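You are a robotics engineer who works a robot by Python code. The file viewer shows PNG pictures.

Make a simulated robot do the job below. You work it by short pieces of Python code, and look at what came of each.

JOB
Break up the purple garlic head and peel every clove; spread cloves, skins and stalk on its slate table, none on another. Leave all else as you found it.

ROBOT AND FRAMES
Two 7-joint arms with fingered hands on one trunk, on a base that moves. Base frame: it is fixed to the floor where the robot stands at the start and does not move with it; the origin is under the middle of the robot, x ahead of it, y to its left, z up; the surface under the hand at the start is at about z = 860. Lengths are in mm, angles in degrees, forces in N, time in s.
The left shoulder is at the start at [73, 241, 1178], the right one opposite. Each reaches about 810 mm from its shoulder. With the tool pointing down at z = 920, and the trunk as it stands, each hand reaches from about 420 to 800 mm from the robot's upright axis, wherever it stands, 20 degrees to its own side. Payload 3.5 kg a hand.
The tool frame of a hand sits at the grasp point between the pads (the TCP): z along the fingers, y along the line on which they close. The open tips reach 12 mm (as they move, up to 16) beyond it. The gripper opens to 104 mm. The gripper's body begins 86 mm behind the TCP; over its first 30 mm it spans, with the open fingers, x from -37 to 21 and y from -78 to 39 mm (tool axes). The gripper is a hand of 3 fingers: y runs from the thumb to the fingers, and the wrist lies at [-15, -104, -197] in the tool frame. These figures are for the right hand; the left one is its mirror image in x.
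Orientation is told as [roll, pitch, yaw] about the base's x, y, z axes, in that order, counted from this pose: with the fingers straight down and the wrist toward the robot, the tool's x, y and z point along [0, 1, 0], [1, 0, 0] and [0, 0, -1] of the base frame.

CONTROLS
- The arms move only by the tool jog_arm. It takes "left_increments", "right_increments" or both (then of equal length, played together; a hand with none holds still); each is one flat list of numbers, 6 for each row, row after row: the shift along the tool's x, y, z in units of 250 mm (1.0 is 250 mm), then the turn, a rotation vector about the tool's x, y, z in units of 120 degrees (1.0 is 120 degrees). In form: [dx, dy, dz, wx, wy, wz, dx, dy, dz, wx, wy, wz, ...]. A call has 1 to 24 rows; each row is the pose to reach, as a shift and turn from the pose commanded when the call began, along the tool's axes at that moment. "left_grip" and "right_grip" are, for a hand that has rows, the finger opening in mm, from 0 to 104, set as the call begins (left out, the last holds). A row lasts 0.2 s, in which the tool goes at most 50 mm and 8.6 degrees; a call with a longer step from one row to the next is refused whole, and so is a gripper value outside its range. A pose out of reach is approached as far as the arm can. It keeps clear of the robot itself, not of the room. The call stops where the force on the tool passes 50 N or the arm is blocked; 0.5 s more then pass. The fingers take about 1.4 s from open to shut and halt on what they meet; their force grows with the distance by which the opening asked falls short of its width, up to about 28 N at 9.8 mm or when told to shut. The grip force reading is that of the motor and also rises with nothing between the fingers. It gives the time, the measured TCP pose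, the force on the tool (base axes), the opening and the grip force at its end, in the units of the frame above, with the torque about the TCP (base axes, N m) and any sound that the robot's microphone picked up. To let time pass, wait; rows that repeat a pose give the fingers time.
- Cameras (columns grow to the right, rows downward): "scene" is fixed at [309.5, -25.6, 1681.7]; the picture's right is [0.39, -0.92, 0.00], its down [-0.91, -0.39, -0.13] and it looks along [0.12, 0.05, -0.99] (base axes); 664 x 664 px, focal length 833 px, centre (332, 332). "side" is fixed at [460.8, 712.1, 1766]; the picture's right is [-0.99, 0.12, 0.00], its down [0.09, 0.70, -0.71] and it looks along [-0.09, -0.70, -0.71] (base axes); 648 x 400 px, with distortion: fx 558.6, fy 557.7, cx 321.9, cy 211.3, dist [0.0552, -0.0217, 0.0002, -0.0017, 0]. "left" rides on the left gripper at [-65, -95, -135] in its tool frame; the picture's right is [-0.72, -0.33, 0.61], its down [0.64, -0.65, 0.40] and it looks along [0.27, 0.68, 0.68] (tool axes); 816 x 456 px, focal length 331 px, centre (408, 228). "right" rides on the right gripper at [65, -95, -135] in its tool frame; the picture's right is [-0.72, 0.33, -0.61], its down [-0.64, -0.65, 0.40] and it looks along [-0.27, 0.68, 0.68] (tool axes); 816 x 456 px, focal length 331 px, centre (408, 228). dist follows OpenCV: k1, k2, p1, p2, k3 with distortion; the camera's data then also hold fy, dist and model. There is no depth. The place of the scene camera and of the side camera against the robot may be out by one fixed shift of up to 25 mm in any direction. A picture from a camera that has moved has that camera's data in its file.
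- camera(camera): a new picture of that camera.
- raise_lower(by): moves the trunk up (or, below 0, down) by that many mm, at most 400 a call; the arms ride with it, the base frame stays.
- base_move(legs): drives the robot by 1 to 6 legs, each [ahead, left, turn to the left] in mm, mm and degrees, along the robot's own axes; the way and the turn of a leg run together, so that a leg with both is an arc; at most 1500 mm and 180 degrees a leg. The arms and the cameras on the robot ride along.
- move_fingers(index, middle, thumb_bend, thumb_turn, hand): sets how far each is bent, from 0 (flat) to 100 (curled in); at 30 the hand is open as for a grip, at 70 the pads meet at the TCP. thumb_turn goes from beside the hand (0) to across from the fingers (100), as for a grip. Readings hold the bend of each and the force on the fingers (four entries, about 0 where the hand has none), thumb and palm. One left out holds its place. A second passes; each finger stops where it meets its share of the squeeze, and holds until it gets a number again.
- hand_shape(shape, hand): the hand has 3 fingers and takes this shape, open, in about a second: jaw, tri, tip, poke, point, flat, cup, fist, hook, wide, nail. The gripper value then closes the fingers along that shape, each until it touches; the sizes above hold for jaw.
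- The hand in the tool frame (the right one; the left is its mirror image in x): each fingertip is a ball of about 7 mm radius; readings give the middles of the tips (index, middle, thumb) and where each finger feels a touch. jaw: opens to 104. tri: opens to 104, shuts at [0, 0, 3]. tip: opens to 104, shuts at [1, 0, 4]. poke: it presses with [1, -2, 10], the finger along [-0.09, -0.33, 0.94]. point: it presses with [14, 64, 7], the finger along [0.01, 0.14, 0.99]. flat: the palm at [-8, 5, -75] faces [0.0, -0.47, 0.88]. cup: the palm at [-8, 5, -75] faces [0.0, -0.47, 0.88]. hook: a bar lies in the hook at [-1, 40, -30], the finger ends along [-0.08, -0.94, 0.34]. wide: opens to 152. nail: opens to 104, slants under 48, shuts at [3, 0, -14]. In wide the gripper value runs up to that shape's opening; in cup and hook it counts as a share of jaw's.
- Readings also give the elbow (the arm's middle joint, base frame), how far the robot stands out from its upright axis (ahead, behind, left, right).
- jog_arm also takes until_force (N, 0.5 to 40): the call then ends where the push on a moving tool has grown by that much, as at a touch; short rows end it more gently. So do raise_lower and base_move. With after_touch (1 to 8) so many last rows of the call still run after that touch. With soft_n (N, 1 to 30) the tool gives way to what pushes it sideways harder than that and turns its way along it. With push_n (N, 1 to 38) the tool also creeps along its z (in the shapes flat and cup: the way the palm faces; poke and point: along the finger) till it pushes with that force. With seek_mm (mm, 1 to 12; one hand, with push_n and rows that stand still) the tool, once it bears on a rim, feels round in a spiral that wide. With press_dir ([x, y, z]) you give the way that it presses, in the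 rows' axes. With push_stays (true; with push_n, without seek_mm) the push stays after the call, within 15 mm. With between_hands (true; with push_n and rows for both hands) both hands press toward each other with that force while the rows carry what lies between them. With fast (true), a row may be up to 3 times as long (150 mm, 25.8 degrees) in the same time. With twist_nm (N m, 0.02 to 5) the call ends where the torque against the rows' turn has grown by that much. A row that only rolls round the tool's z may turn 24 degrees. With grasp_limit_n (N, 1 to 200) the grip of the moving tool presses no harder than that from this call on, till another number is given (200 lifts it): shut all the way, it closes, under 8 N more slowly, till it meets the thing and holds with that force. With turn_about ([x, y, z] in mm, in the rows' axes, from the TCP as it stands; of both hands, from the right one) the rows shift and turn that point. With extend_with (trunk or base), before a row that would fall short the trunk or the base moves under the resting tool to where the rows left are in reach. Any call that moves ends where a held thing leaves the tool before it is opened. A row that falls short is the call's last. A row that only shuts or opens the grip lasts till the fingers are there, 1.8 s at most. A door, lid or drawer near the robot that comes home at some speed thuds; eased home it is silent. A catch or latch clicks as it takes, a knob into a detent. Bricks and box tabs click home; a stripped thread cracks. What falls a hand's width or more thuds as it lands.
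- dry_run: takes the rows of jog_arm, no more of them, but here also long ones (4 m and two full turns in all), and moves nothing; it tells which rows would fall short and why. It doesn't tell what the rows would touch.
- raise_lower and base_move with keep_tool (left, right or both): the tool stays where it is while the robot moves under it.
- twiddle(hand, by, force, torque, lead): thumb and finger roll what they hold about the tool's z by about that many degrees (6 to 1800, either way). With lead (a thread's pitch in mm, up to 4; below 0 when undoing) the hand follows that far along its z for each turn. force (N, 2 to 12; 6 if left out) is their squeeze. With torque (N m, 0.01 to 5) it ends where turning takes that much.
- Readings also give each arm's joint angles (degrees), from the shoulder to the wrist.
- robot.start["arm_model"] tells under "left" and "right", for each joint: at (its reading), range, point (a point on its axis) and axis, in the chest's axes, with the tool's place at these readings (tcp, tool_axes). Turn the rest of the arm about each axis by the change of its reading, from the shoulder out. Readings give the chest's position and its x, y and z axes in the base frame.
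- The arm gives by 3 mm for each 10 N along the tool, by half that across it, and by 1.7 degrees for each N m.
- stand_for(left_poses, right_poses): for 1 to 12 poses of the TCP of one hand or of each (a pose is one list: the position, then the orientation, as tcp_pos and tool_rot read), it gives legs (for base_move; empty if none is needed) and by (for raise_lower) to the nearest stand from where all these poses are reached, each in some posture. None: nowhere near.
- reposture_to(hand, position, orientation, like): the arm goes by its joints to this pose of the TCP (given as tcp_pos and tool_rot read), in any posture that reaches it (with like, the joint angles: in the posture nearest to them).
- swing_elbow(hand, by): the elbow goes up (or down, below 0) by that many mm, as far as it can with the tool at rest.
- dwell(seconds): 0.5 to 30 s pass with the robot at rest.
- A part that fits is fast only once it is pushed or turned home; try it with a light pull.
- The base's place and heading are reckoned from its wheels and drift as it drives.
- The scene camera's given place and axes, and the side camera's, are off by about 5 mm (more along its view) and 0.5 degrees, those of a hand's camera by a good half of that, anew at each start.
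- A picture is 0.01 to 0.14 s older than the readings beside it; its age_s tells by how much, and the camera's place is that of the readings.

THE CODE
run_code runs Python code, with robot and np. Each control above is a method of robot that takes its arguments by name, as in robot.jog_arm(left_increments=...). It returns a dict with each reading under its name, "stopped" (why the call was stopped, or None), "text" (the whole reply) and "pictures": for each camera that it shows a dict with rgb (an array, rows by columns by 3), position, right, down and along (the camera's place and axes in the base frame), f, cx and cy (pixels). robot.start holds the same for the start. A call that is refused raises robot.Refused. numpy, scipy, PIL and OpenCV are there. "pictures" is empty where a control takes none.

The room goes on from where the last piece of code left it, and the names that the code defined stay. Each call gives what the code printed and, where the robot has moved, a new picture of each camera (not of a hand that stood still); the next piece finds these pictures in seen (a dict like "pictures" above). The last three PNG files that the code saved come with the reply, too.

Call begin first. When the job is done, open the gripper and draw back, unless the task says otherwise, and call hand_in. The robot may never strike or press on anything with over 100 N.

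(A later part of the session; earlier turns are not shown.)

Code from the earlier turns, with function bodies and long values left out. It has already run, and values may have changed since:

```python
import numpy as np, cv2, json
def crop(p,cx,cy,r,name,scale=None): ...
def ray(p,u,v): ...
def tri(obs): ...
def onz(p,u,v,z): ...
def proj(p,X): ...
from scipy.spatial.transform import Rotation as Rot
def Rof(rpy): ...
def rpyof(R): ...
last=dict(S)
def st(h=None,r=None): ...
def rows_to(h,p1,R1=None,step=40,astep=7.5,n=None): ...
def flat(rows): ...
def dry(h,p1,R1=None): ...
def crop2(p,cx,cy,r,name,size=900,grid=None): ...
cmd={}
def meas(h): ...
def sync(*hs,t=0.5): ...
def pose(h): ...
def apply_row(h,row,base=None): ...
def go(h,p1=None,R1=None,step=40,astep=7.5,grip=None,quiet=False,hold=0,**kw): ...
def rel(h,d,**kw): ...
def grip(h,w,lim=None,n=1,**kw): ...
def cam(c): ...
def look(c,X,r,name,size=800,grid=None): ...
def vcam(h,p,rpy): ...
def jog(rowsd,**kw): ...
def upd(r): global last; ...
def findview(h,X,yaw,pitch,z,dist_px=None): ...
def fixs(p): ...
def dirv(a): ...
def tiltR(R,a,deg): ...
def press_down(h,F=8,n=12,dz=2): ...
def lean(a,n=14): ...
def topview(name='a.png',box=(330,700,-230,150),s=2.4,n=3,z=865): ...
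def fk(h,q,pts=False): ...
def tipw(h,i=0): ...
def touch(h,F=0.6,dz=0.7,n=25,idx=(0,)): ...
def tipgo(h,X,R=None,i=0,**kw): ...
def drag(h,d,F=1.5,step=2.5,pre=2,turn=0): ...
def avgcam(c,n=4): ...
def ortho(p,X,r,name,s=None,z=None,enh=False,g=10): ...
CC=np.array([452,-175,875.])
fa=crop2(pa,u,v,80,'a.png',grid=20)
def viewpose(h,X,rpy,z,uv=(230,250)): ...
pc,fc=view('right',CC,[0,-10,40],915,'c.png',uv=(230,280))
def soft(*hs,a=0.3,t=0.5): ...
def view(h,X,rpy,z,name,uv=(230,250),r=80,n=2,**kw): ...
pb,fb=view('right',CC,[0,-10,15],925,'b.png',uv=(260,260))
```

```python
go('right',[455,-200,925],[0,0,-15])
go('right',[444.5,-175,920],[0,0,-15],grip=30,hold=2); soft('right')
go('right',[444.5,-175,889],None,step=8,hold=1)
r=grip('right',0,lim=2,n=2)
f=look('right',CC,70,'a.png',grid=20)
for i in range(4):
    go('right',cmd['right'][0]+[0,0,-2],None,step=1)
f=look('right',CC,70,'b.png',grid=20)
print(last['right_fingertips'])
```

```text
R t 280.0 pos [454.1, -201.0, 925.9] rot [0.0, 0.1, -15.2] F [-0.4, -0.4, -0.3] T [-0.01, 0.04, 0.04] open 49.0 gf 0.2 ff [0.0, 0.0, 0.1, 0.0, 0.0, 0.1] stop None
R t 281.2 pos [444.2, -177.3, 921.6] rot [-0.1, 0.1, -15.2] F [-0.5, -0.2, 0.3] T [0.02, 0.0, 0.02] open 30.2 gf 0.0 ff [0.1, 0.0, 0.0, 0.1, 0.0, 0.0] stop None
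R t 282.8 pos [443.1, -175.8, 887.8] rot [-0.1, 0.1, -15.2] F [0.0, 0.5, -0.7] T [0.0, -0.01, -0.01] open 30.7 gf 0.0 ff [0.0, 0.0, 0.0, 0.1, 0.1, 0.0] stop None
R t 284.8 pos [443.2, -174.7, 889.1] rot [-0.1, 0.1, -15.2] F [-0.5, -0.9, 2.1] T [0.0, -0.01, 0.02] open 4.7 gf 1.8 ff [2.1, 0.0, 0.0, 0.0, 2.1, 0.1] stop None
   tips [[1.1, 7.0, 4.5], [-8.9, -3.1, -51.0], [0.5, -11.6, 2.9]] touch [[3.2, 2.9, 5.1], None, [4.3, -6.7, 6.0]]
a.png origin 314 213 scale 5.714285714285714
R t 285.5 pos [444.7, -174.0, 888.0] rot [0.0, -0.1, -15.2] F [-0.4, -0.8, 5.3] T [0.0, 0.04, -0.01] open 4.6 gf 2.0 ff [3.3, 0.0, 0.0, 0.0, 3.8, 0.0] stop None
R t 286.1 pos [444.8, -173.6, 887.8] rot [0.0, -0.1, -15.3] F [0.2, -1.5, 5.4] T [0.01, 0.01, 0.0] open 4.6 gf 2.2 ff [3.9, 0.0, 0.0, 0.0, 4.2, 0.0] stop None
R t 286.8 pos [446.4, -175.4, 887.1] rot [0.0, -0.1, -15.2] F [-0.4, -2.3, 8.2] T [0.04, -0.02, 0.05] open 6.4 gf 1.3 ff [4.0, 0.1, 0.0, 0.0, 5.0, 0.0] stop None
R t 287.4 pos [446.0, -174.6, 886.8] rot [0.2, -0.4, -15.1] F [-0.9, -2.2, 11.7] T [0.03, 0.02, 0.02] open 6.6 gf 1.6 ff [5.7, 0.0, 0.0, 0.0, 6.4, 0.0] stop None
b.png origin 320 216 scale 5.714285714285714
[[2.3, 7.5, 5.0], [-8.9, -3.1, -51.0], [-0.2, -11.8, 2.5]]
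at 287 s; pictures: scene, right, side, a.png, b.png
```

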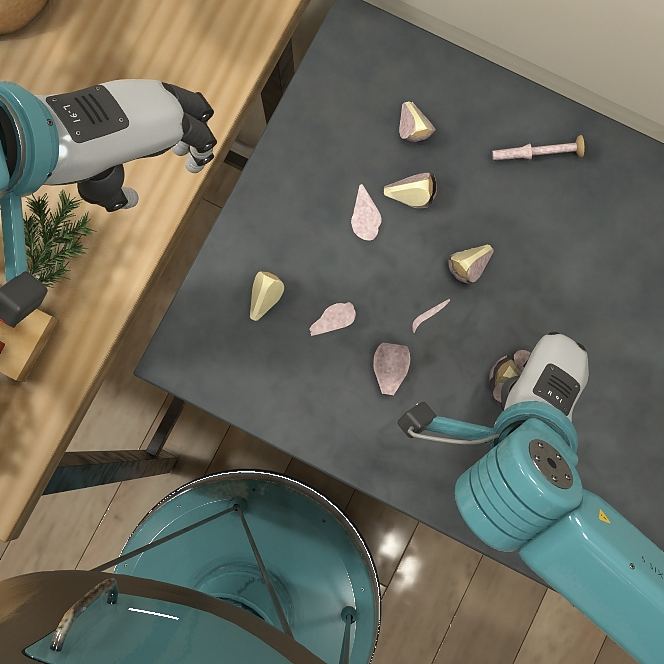

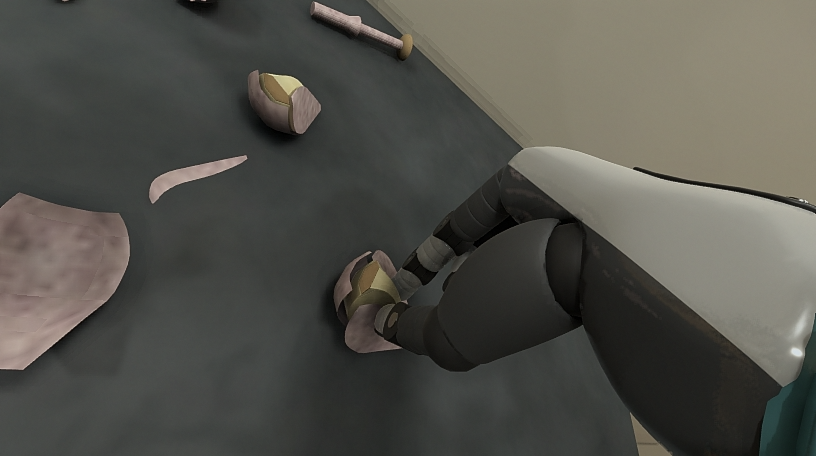

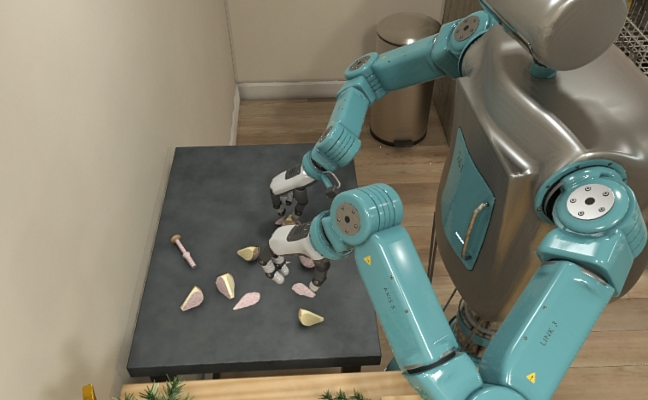

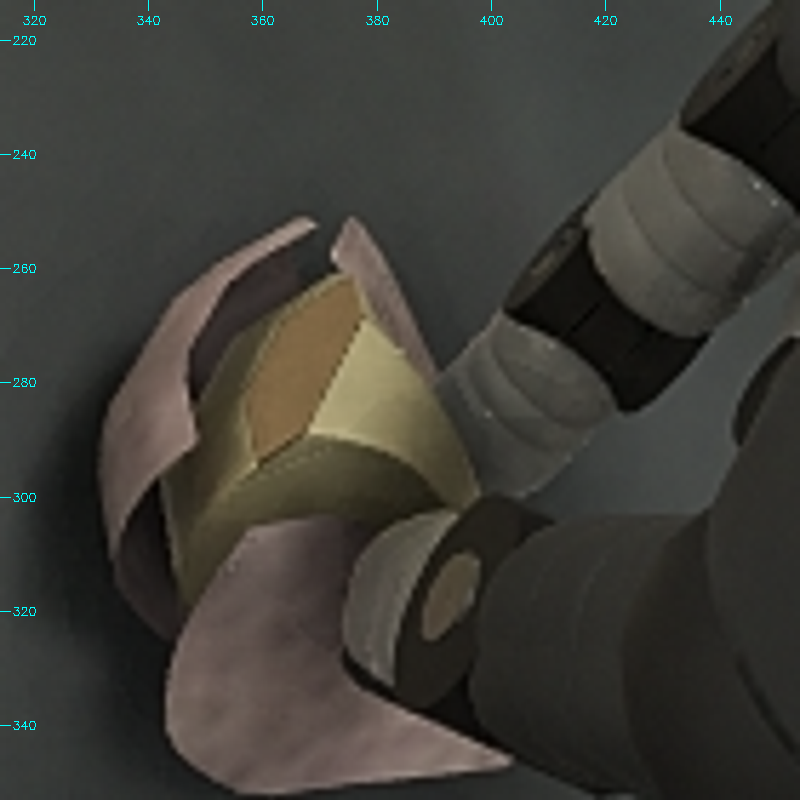

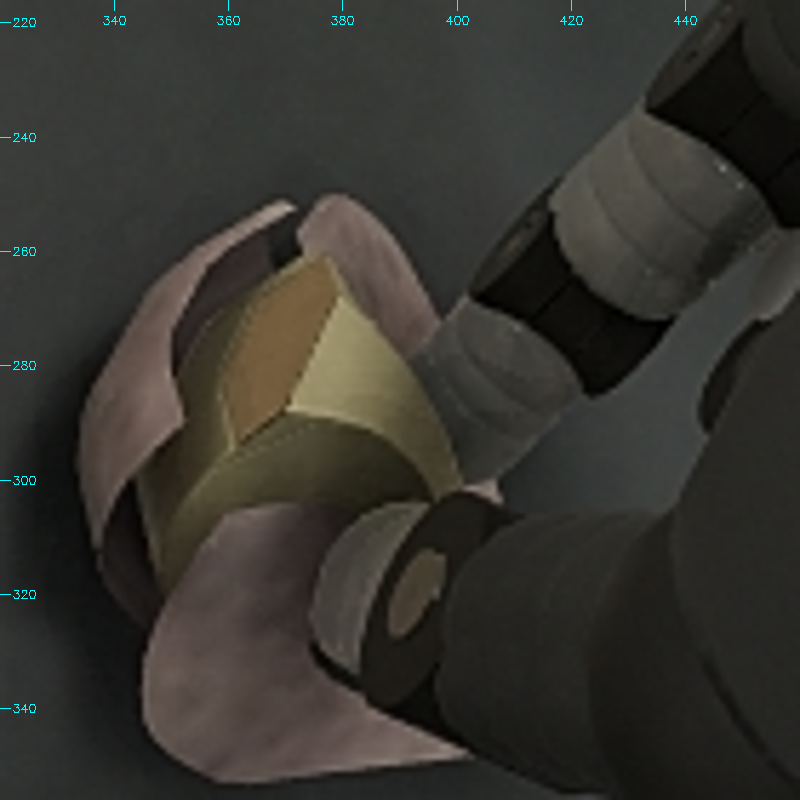

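```python
go('right',cmd['right'][0]+[0,0,8],None,step=3)
for z,w in [(885,12),(881,17),(877,22),(874,26)]:
    grip('right',w,n=1)
    p=cmd['right'][0].copy(); p[2]=z
    r=go('right',p,None,step=2)
    if r['right_wrist_force'][2]>4: break
f=look('right',CC,70,'b.png',grid=20)
print(last['right_fingertips'])
```

```text
R t 288.3 pos [444.4, -175.0, 888.1] rot [-0.1, 0.1, -15.1] F [0.0, -0.3, -0.1] T [0.02, -0.03, 0.03] open 6.4 gf 2.2 ff [1.4, 0.0, 0.1, 0.0, 1.3, 0.0] stop None
R t 289.6 pos [444.4, -174.9, 888.0] rot [-0.1, 0.1, -15.1] F [0.4, -0.2, -0.5] T [0.0, -0.02, 0.0] open 11.9 gf 0.1 ff [0.1, 0.0, 0.0, 0.0, 0.1, 0.0] stop None
   tips [[1.0, 11.4, 4.2], [-9.1, -2.2, -47.9], [0.4, -14.2, 3.7]] touch None
R t 290.5 pos [444.3, -174.7, 884.1] rot [-0.1, 0.1, -15.1] F [-0.7, -0.3, 0.2] T [0.02, -0.01, -0.03] open 12.4 gf 0.0 ff [0.1, 0.0, 0.1, 0.0, 0.2, 0.0] stop None
R t 291.0 pos [444.3, -174.6, 883.9] rot [-0.1, 0.1, -15.1] F [-0.3, -0.9, -0.1] T [-0.02, 0.0, 0.01] open 17.7 gf 0.0 ff [0.0, 0.0, 0.0, 0.1, 0.0, 0.0] stop None
   tips [[1.4, 14.6, 4.0], [-9.0, -3.3, -47.1], [-0.2, -16.1, 2.6]] touch None
R t 291.7 pos [445.1, -174.7, 880.9] rot [-0.1, 0.1, -15.1] F [0.3, -0.4, -0.2] T [0.02, 0.0, 0.02] open 18.1 gf 0.0 ff [0.0, 0.0, 0.1, 0.0, 0.2, 0.1] stop None
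R t 292.3 pos [445.1, -174.7, 880.7] rot [-0.1, 0.1, -15.1] F [-0.1, 0.2, -0.1] T [-0.03, 0.02, -0.01] open 22.6 gf 0.0 ff [0.0, 0.1, 0.2, 0.0, 0.0, 0.0] stop None
   tips [[-0.3, 17.6, 4.4], [-9.0, -3.3, -47.1], [0.5, -19.0, 2.8]] touch None
R t 293.1 pos [443.8, -174.7, 877.9] rot [-0.1, 0.1, -15.2] F [-0.4, 0.2, 0.1] T [0.01, -0.02, 0.06] open 23.3 gf 0.1 ff [0.1, 0.0, 0.0, 0.0, 0.1, 0.0] stop None
R t 293.6 pos [443.8, -174.7, 877.9] rot [-0.1, 0.1, -15.1] F [-0.1, 1.0, 0.1] T [0.02, 0.0, -0.01] open 26.6 gf 0.0 ff [0.0, 0.0, 0.0, 0.0, 0.0, 0.0] stop None
   tips [[-0.1, 19.2, 4.5], [-9.0, -3.3, -47.1], [-0.7, -21.2, 3.2]] touch None
R t 294.3 pos [444.1, -174.3, 873.0] rot [-0.1, 0.0, -15.1] F [-0.9, 0.6, 0.8] T [-0.01, 0.01, 0.0] open 26.6 gf 0.0 ff [0.4, 0.0, 0.0, 0.1, 0.0, 0.0] stop None
b.png origin 333 209 scale 5.714285714285714
[[-0.1, 19.2, 4.5], [-9.0, -3.3, -47.1], [-0.7, -21.2, 3.2]]
at 294 s; pictures: scene, right, side, b.png
```

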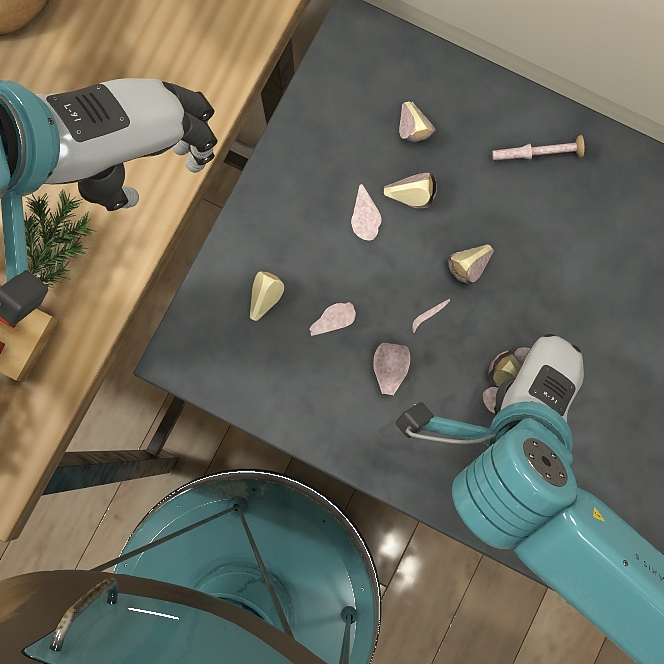

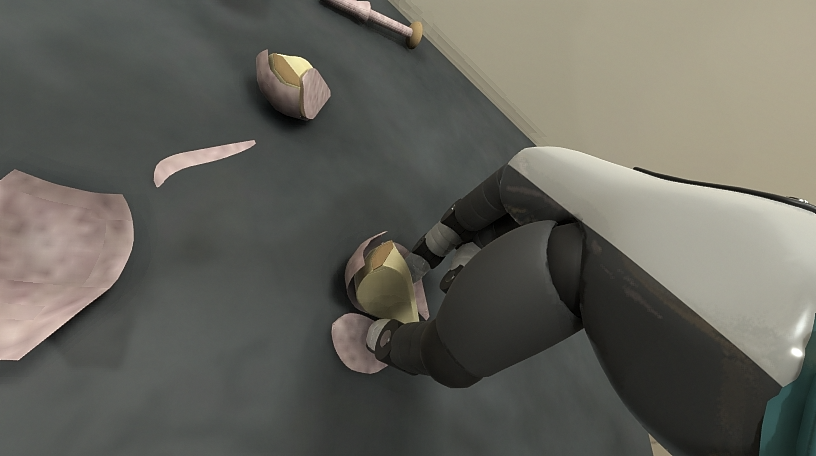

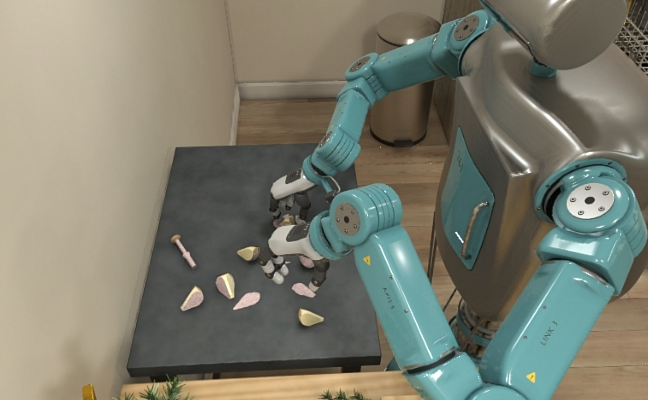

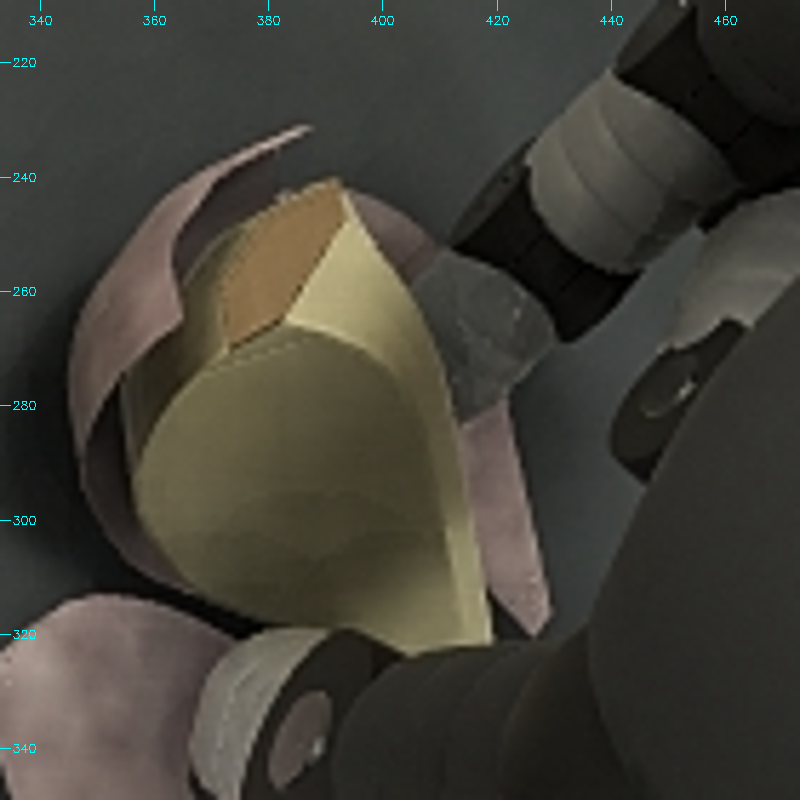

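```python
go('right',cmd['right'][0]+[0,3,7],None,step=3)
r=grip('right',0,lim=5,n=3)
go('right',cmd['right'][0]+[0,0,8],None,step=2)
f=look('right',CC+[0,0,5],70,'a.png',grid=20)
print(last['right_fingertips'],last.get('right_touch'))
```

```text
R t 295.3 pos [444.1, -171.1, 880.0] rot [0.0, 0.1, -15.1] F [-0.5, 0.4, -0.2] T [-0.03, -0.02, -0.02] open 26.9 gf 0.1 ff [0.0, 0.0, 0.0, 0.1, 0.0, 0.0] stop None
R t 297.1 pos [444.2, -171.5, 880.2] rot [-0.1, 0.1, -15.1] F [-0.1, -0.9, 1.4] T [-0.02, -0.01, -0.03] open 12.7 gf 3.7 ff [2.5, 0.1, 0.0, 0.0, 2.3, 0.0] stop None
   tips [[0.6, 10.9, 4.1], [-8.5, -3.3, -52.6], [-0.1, -14.4, 2.1]] touch [[3.0, 5.9, 5.7], None, [3.2, -7.7, 3.9]]
   NOTE 298.6 ['stopped in row 4 (right hand): the held thing left the tool; the commanded pose is now the measured one']
R t 298.6 pos [444.3, -171.4, 888.1] rot [-0.1, 0.1, -15.1] F [-0.5, -1.2, 0.7] T [0.0, 0.01, 0.04] open 0.7 gf 0.9 ff [0.4, 0.0, 0.1, 0.0, 0.4, 0.1] stop stopped in row 4 (right hand): the held thing left the tool; the commanded pose is now the measured one
a.png origin 326 214 scale 5.714285714285714
[[1.1, 5.5, 3.9], [-9.6, -3.3, -46.9], [0.0, -7.7, 3.3]] [[3.4, 0.8, 5.9], None, [3.1, -2.0, 6.1]]
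at 299 s; pictures: scene, right, side, a.png
```

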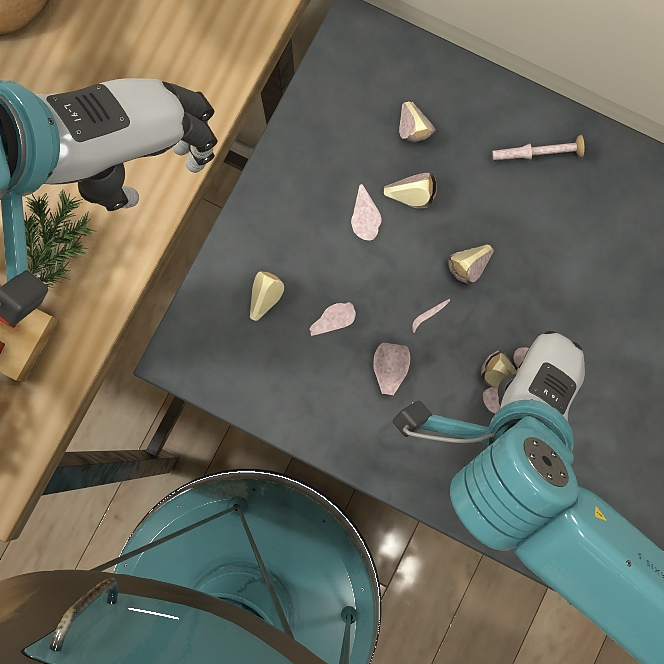

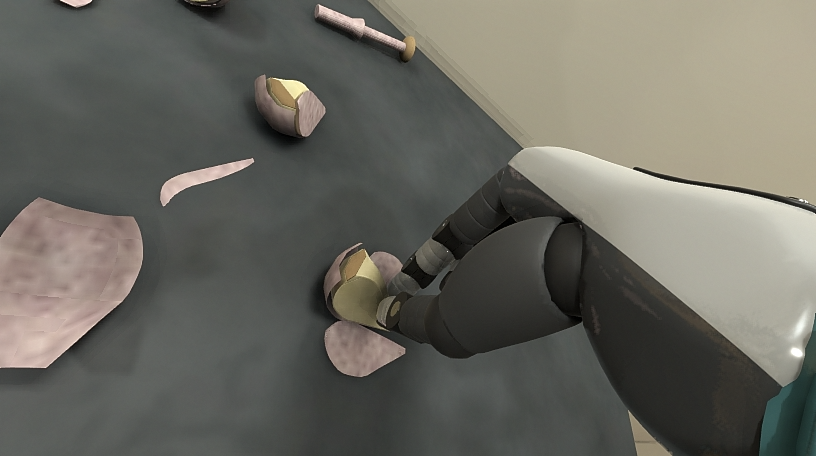

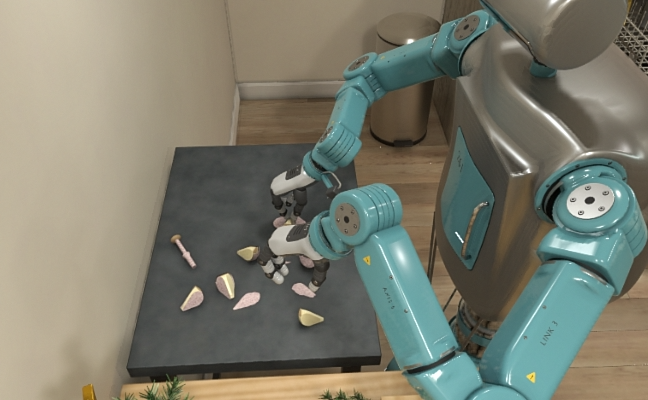

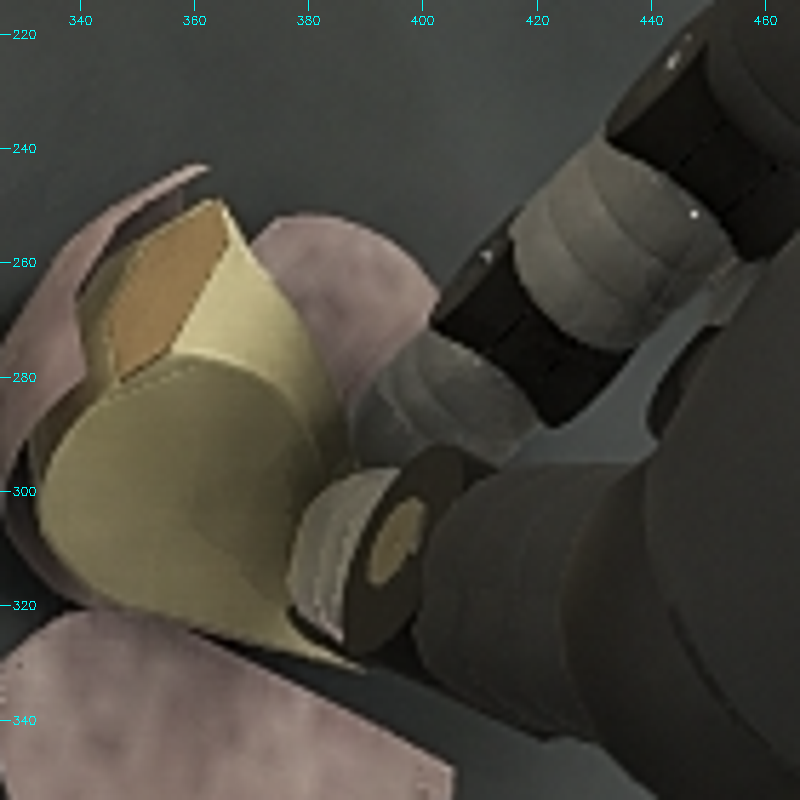

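```python
grip('right',30,n=1)
rel('right',[0,0,35],step=10)
CC=np.array([448,-168,870.])
pb,fb=view('right',CC,[0,-10,15],925,'b.png',uv=(260,260),r=110)
pc,fc=view('right',CC,[0,-35,15],905,'c.png',uv=(260,290),r=110)
tv=topview(box=(390,510,-230,-110),s=7)
```

```text
R t 299.6 pos [444.2, -171.3, 887.9] rot [-0.1, 0.1, -15.1] F [-0.5, -1.0, -0.2] T [-0.03, 0.0, 0.01] open 29.4 gf 0.0 ff [0.0, 0.0, 0.0, 0.0, 0.0, 0.0] stop None
   tips [[-0.3, 21.3, 3.9], [-9.6, -3.3, -46.9], [0.9, -22.9, 3.1]] touch None
R t 300.8 pos [445.3, -172.3, 922.1] rot [0.0, 0.1, -15.1] F [-0.3, -0.3, 0.0] T [0.01, -0.01, 0.04] open 29.8 gf 0.0 ff [0.0, 0.0, 0.0, 0.1, 0.0, 0.0] stop None
R t 302.4 pos [457.1, -229.0, 925.4] rot [-0.1, -10.0, 15.1] F [0.3, 0.2, 0.2] T [-0.02, -0.01, 0.03] open 29.8 gf 0.1 ff [0.0, 0.0, 0.0, 0.0, 0.1, 0.1] stop None
b.png origin 154 148 scale 4.090909090909091
R t 304.2 pos [477.4, -216.9, 905.9] rot [0.2, -34.9, 14.8] F [-0.3, -0.4, 0.0] T [0.03, 0.02, 0.0] open 29.8 gf 0.0 ff [0.0, 0.0, 0.0, 0.1, 0.1, 0.1] stop None
c.png origin 148 180 scale 4.090909090909091
at 305 s; pictures: scene, right, side, b.png, c.png, a.png
```

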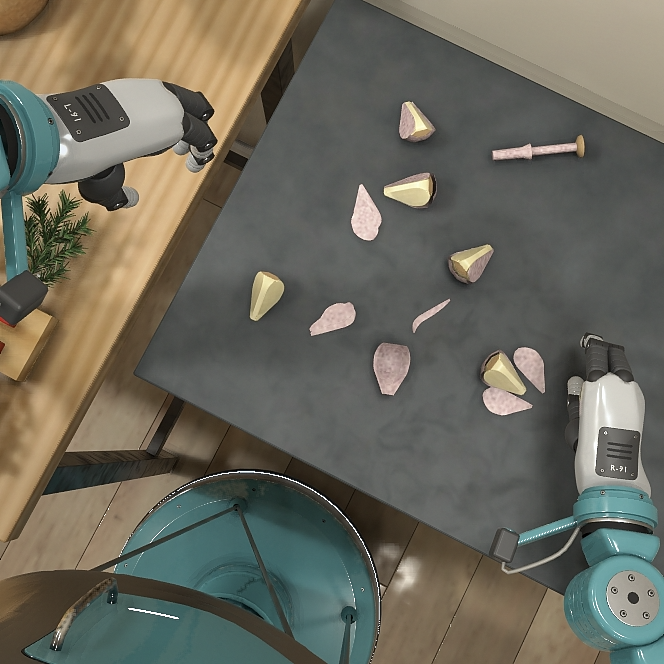

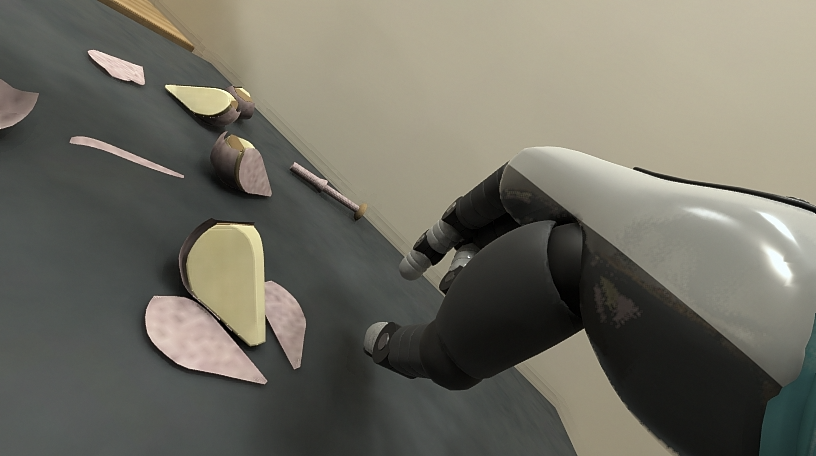

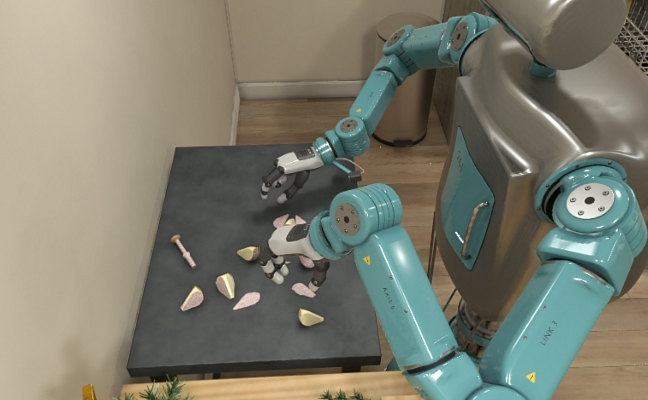

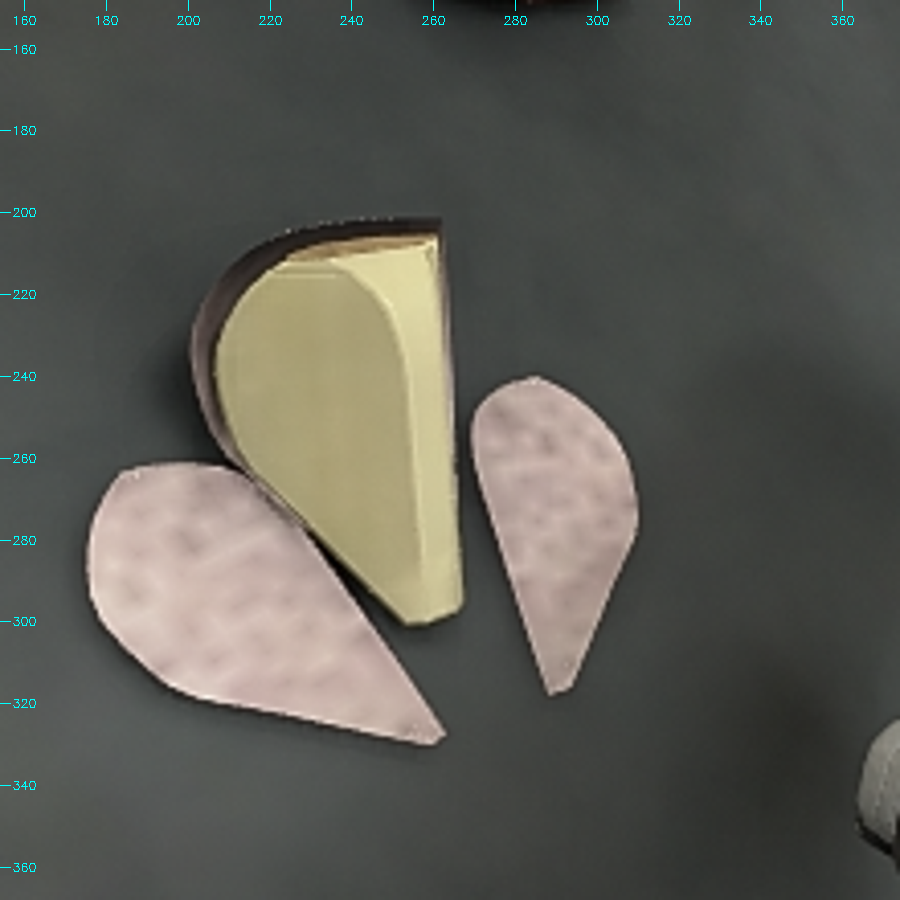

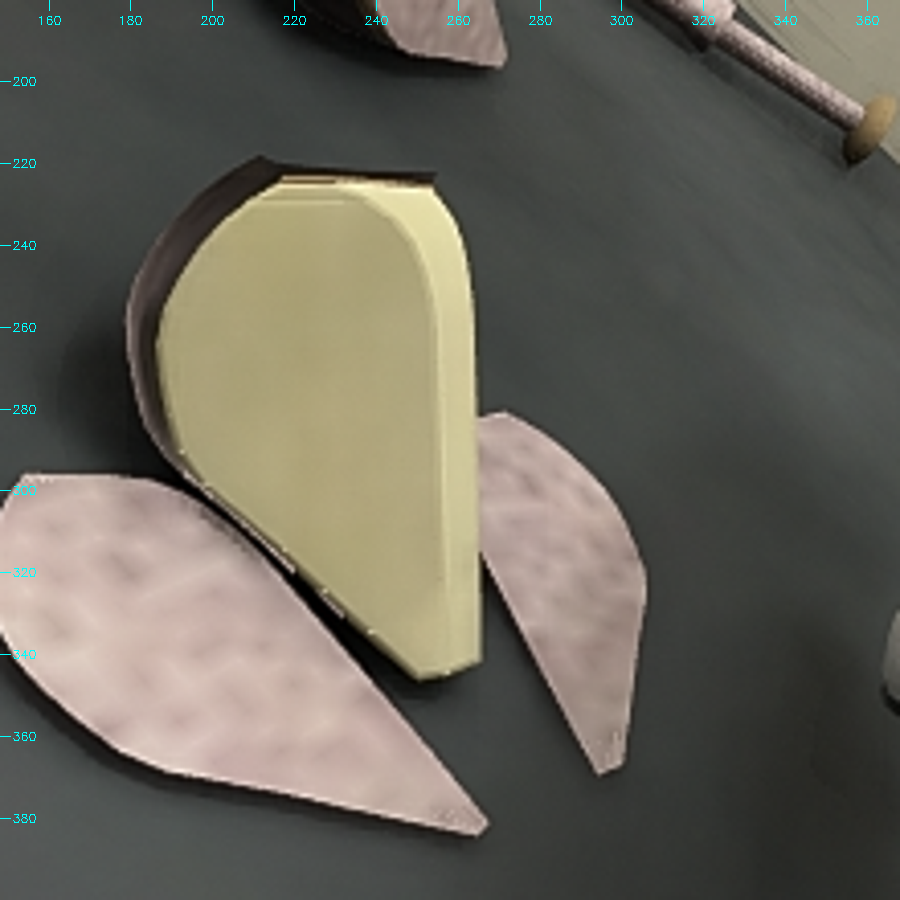

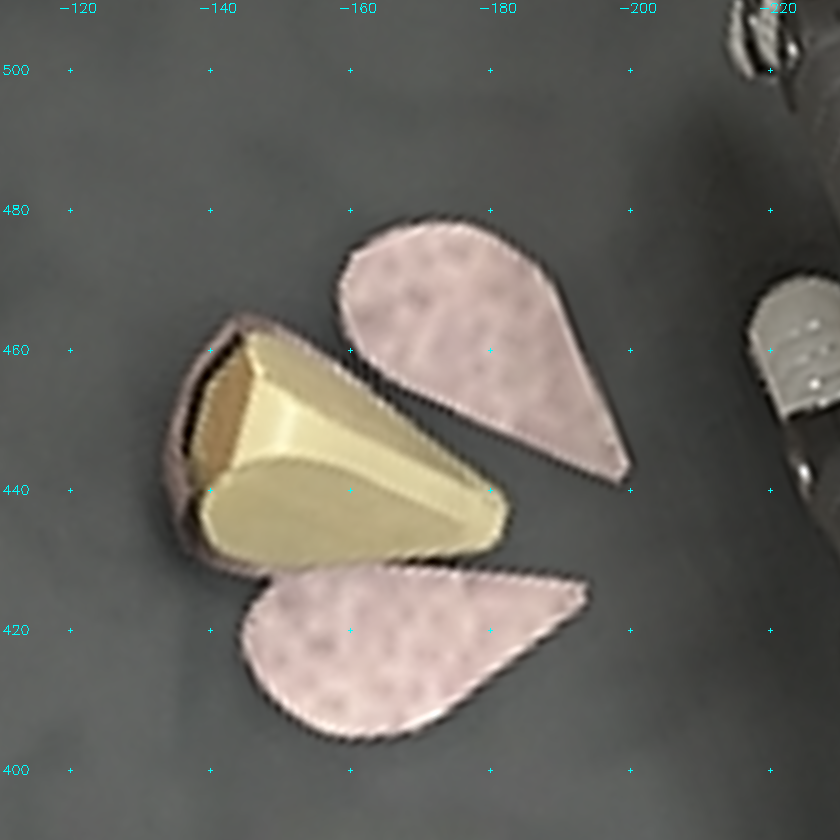

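```python
go('right',[460,-190,930],[0,-5,0])
go('right',[446.5,-149,915],[0,0,-16],grip=50,hold=2); soft('right')
go('right',[446.5,-149,874],None,step=8,hold=1)
CC=np.array([446,-152,872.])
f=look('right',CC,70,'a.png',grid=20)
r=grip('right',0,lim=4,n=3)
f=look('right',CC,70,'b.png',grid=20)
go('right',cmd['right'][0]+[0,0,6],None,step=1.5)
f=look('right',CC,70,'c.png',grid=20)
```

```text
R t 306.1 pos [459.8, -190.5, 929.9] rot [-0.1, -4.9, 0.1] F [0.0, 1.1, 0.4] T [-0.02, 0.01, -0.02] open 30.0 gf 0.1 ff [0.0, 0.1, 0.0, 0.0, 0.1, 0.1] stop None
R t 307.3 pos [446.4, -150.7, 915.6] rot [-0.1, -0.1, -16.0] F [-0.8, 0.0, 0.6] T [0.02, 0.02, -0.02] open 49.7 gf 0.0 ff [0.0, 0.1, 0.1, 0.0, 0.1, 0.0] stop None
R t 309.6 pos [445.2, -147.6, 873.3] rot [-0.2, -0.2, -16.0] F [0.3, -0.2, -0.3] T [0.03, -0.01, -0.02] open 49.7 gf 0.1 ff [0.0, 0.0, 0.1, 0.0, 0.0, 0.0] stop None
a.png origin 331 225 scale 5.714285714285714
R t 311.6 pos [445.3, -147.8, 873.7] rot [-0.1, -0.2, -16.0] F [-0.5, 0.3, -0.1] T [-0.02, -0.01, -0.04] open 26.5 gf 4.4 ff [3.7, 0.0, 0.0, 0.1, 3.5, 0.0] stop None
   tips [[-0.3, 19.6, 3.7], [-7.8, -4.3, -53.9], [0.2, -22.0, 3.8]] touch [[0.2, 15.2, 4.6], None, [0.7, -16.7, 3.1]]
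b.png origin 330 225 scale 5.714285714285714
R t 313.0 pos [446.8, -148.5, 878.8] rot [-0.1, -0.2, -15.9] F [0.5, 1.5, -0.8] T [-0.01, 0.01, 0.01] open 26.5 gf 4.1 ff [3.2, 0.0, 0.0, 0.0, 3.4, 0.1] stop None
c.png origin 327 229 scale 5.714285714285714
at 313 s; pictures: scene, right, side, a.png, b.png, c.png
```

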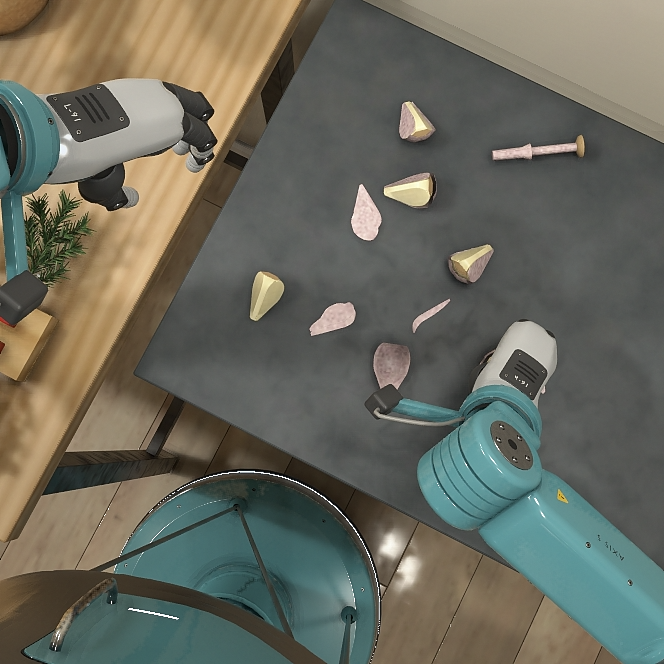

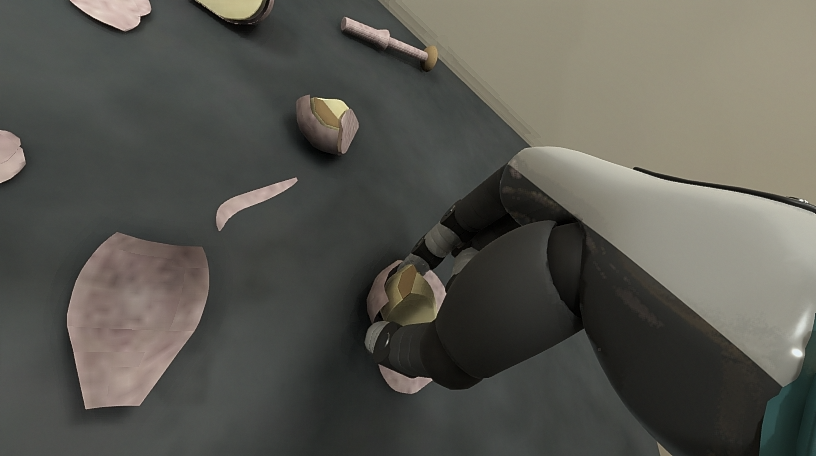

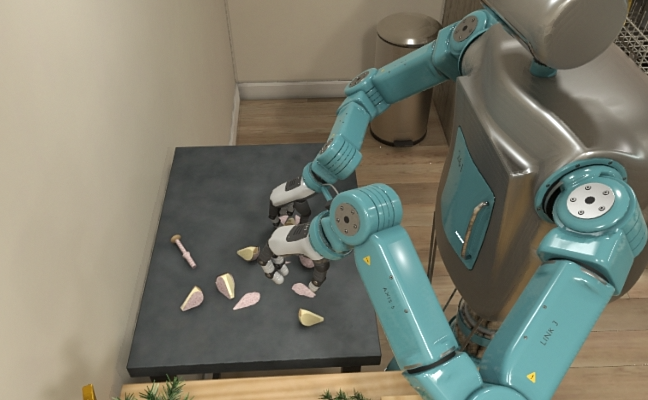

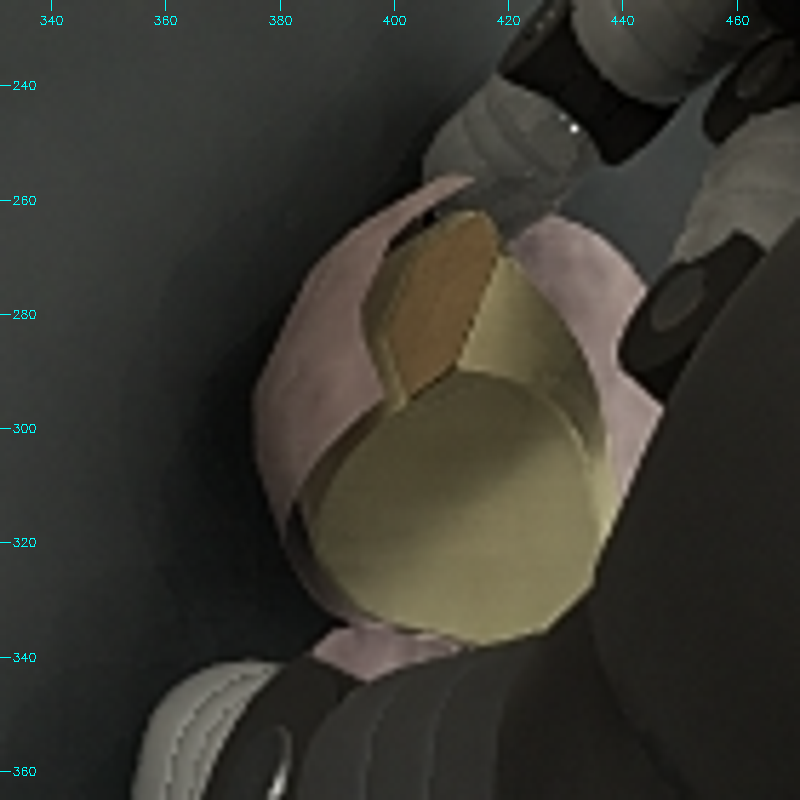

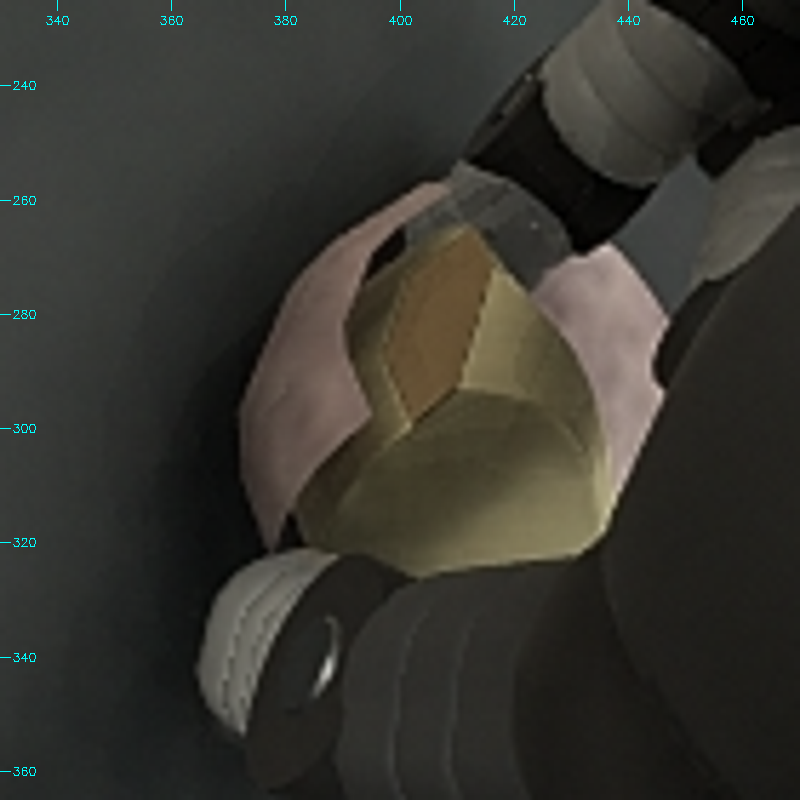

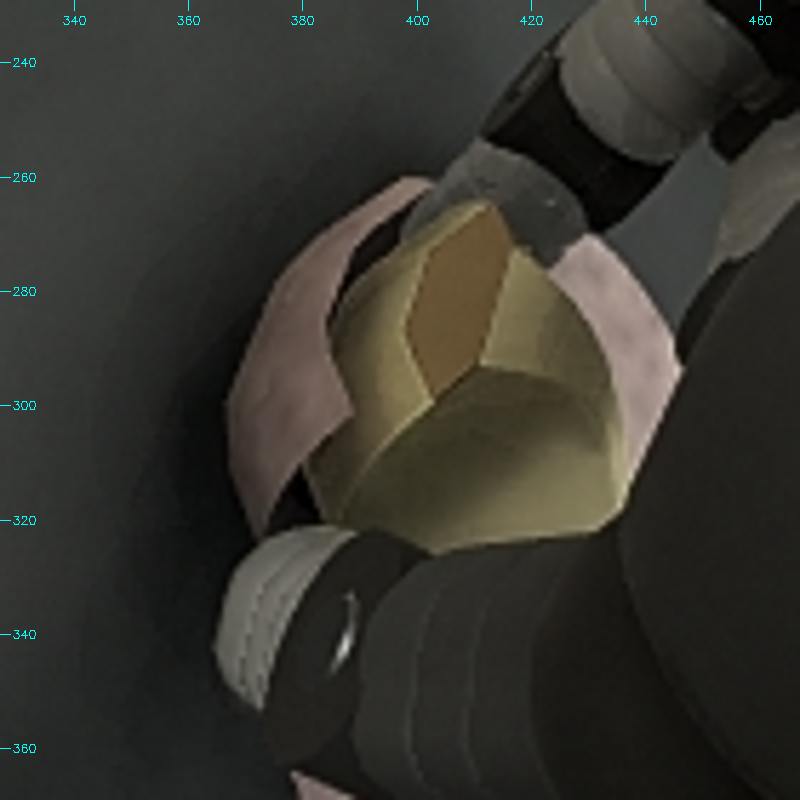

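```python
go('right',cmd['right'][0]+[0,0,12],None,step=2)
f=look('right',CC,70,'a.png',grid=20)
go('right',cmd['right'][0]+[0,0,18],None,step=3)
f=look('right',CC+[0,0,15],80,'b.png',grid=20)
print(last['right_fingertips'],last.get('right_touch'))
```

```text
R t 314.7 pos [446.7, -147.1, 891.0] rot [-0.1, -0.2, -16.0] F [0.0, 0.0, 0.1] T [-0.01, 0.01, 0.02] open 26.5 gf 4.4 ff [3.1, 0.0, 0.0, 0.0, 3.4, 0.0] stop None
a.png origin 311 234 scale 5.714285714285714
R t 316.4 pos [446.2, -148.9, 909.7] rot [-0.2, -0.2, -15.9] F [0.4, 0.3, 0.1] T [0.0, -0.01, 0.02] open 26.5 gf 4.3 ff [3.2, 0.0, 0.1, 0.0, 3.5, 0.0] stop None
b.png origin 300 224 scale 5.0
[[-0.3, 19.6, 3.7], [-7.8, -4.3, -53.9], [0.2, -22.0, 3.8]] [[1.1, 15.0, 5.3], None, [0.0, -16.7, 2.0]]
at 316 s; pictures: scene, right, side, a.png, b.png
```

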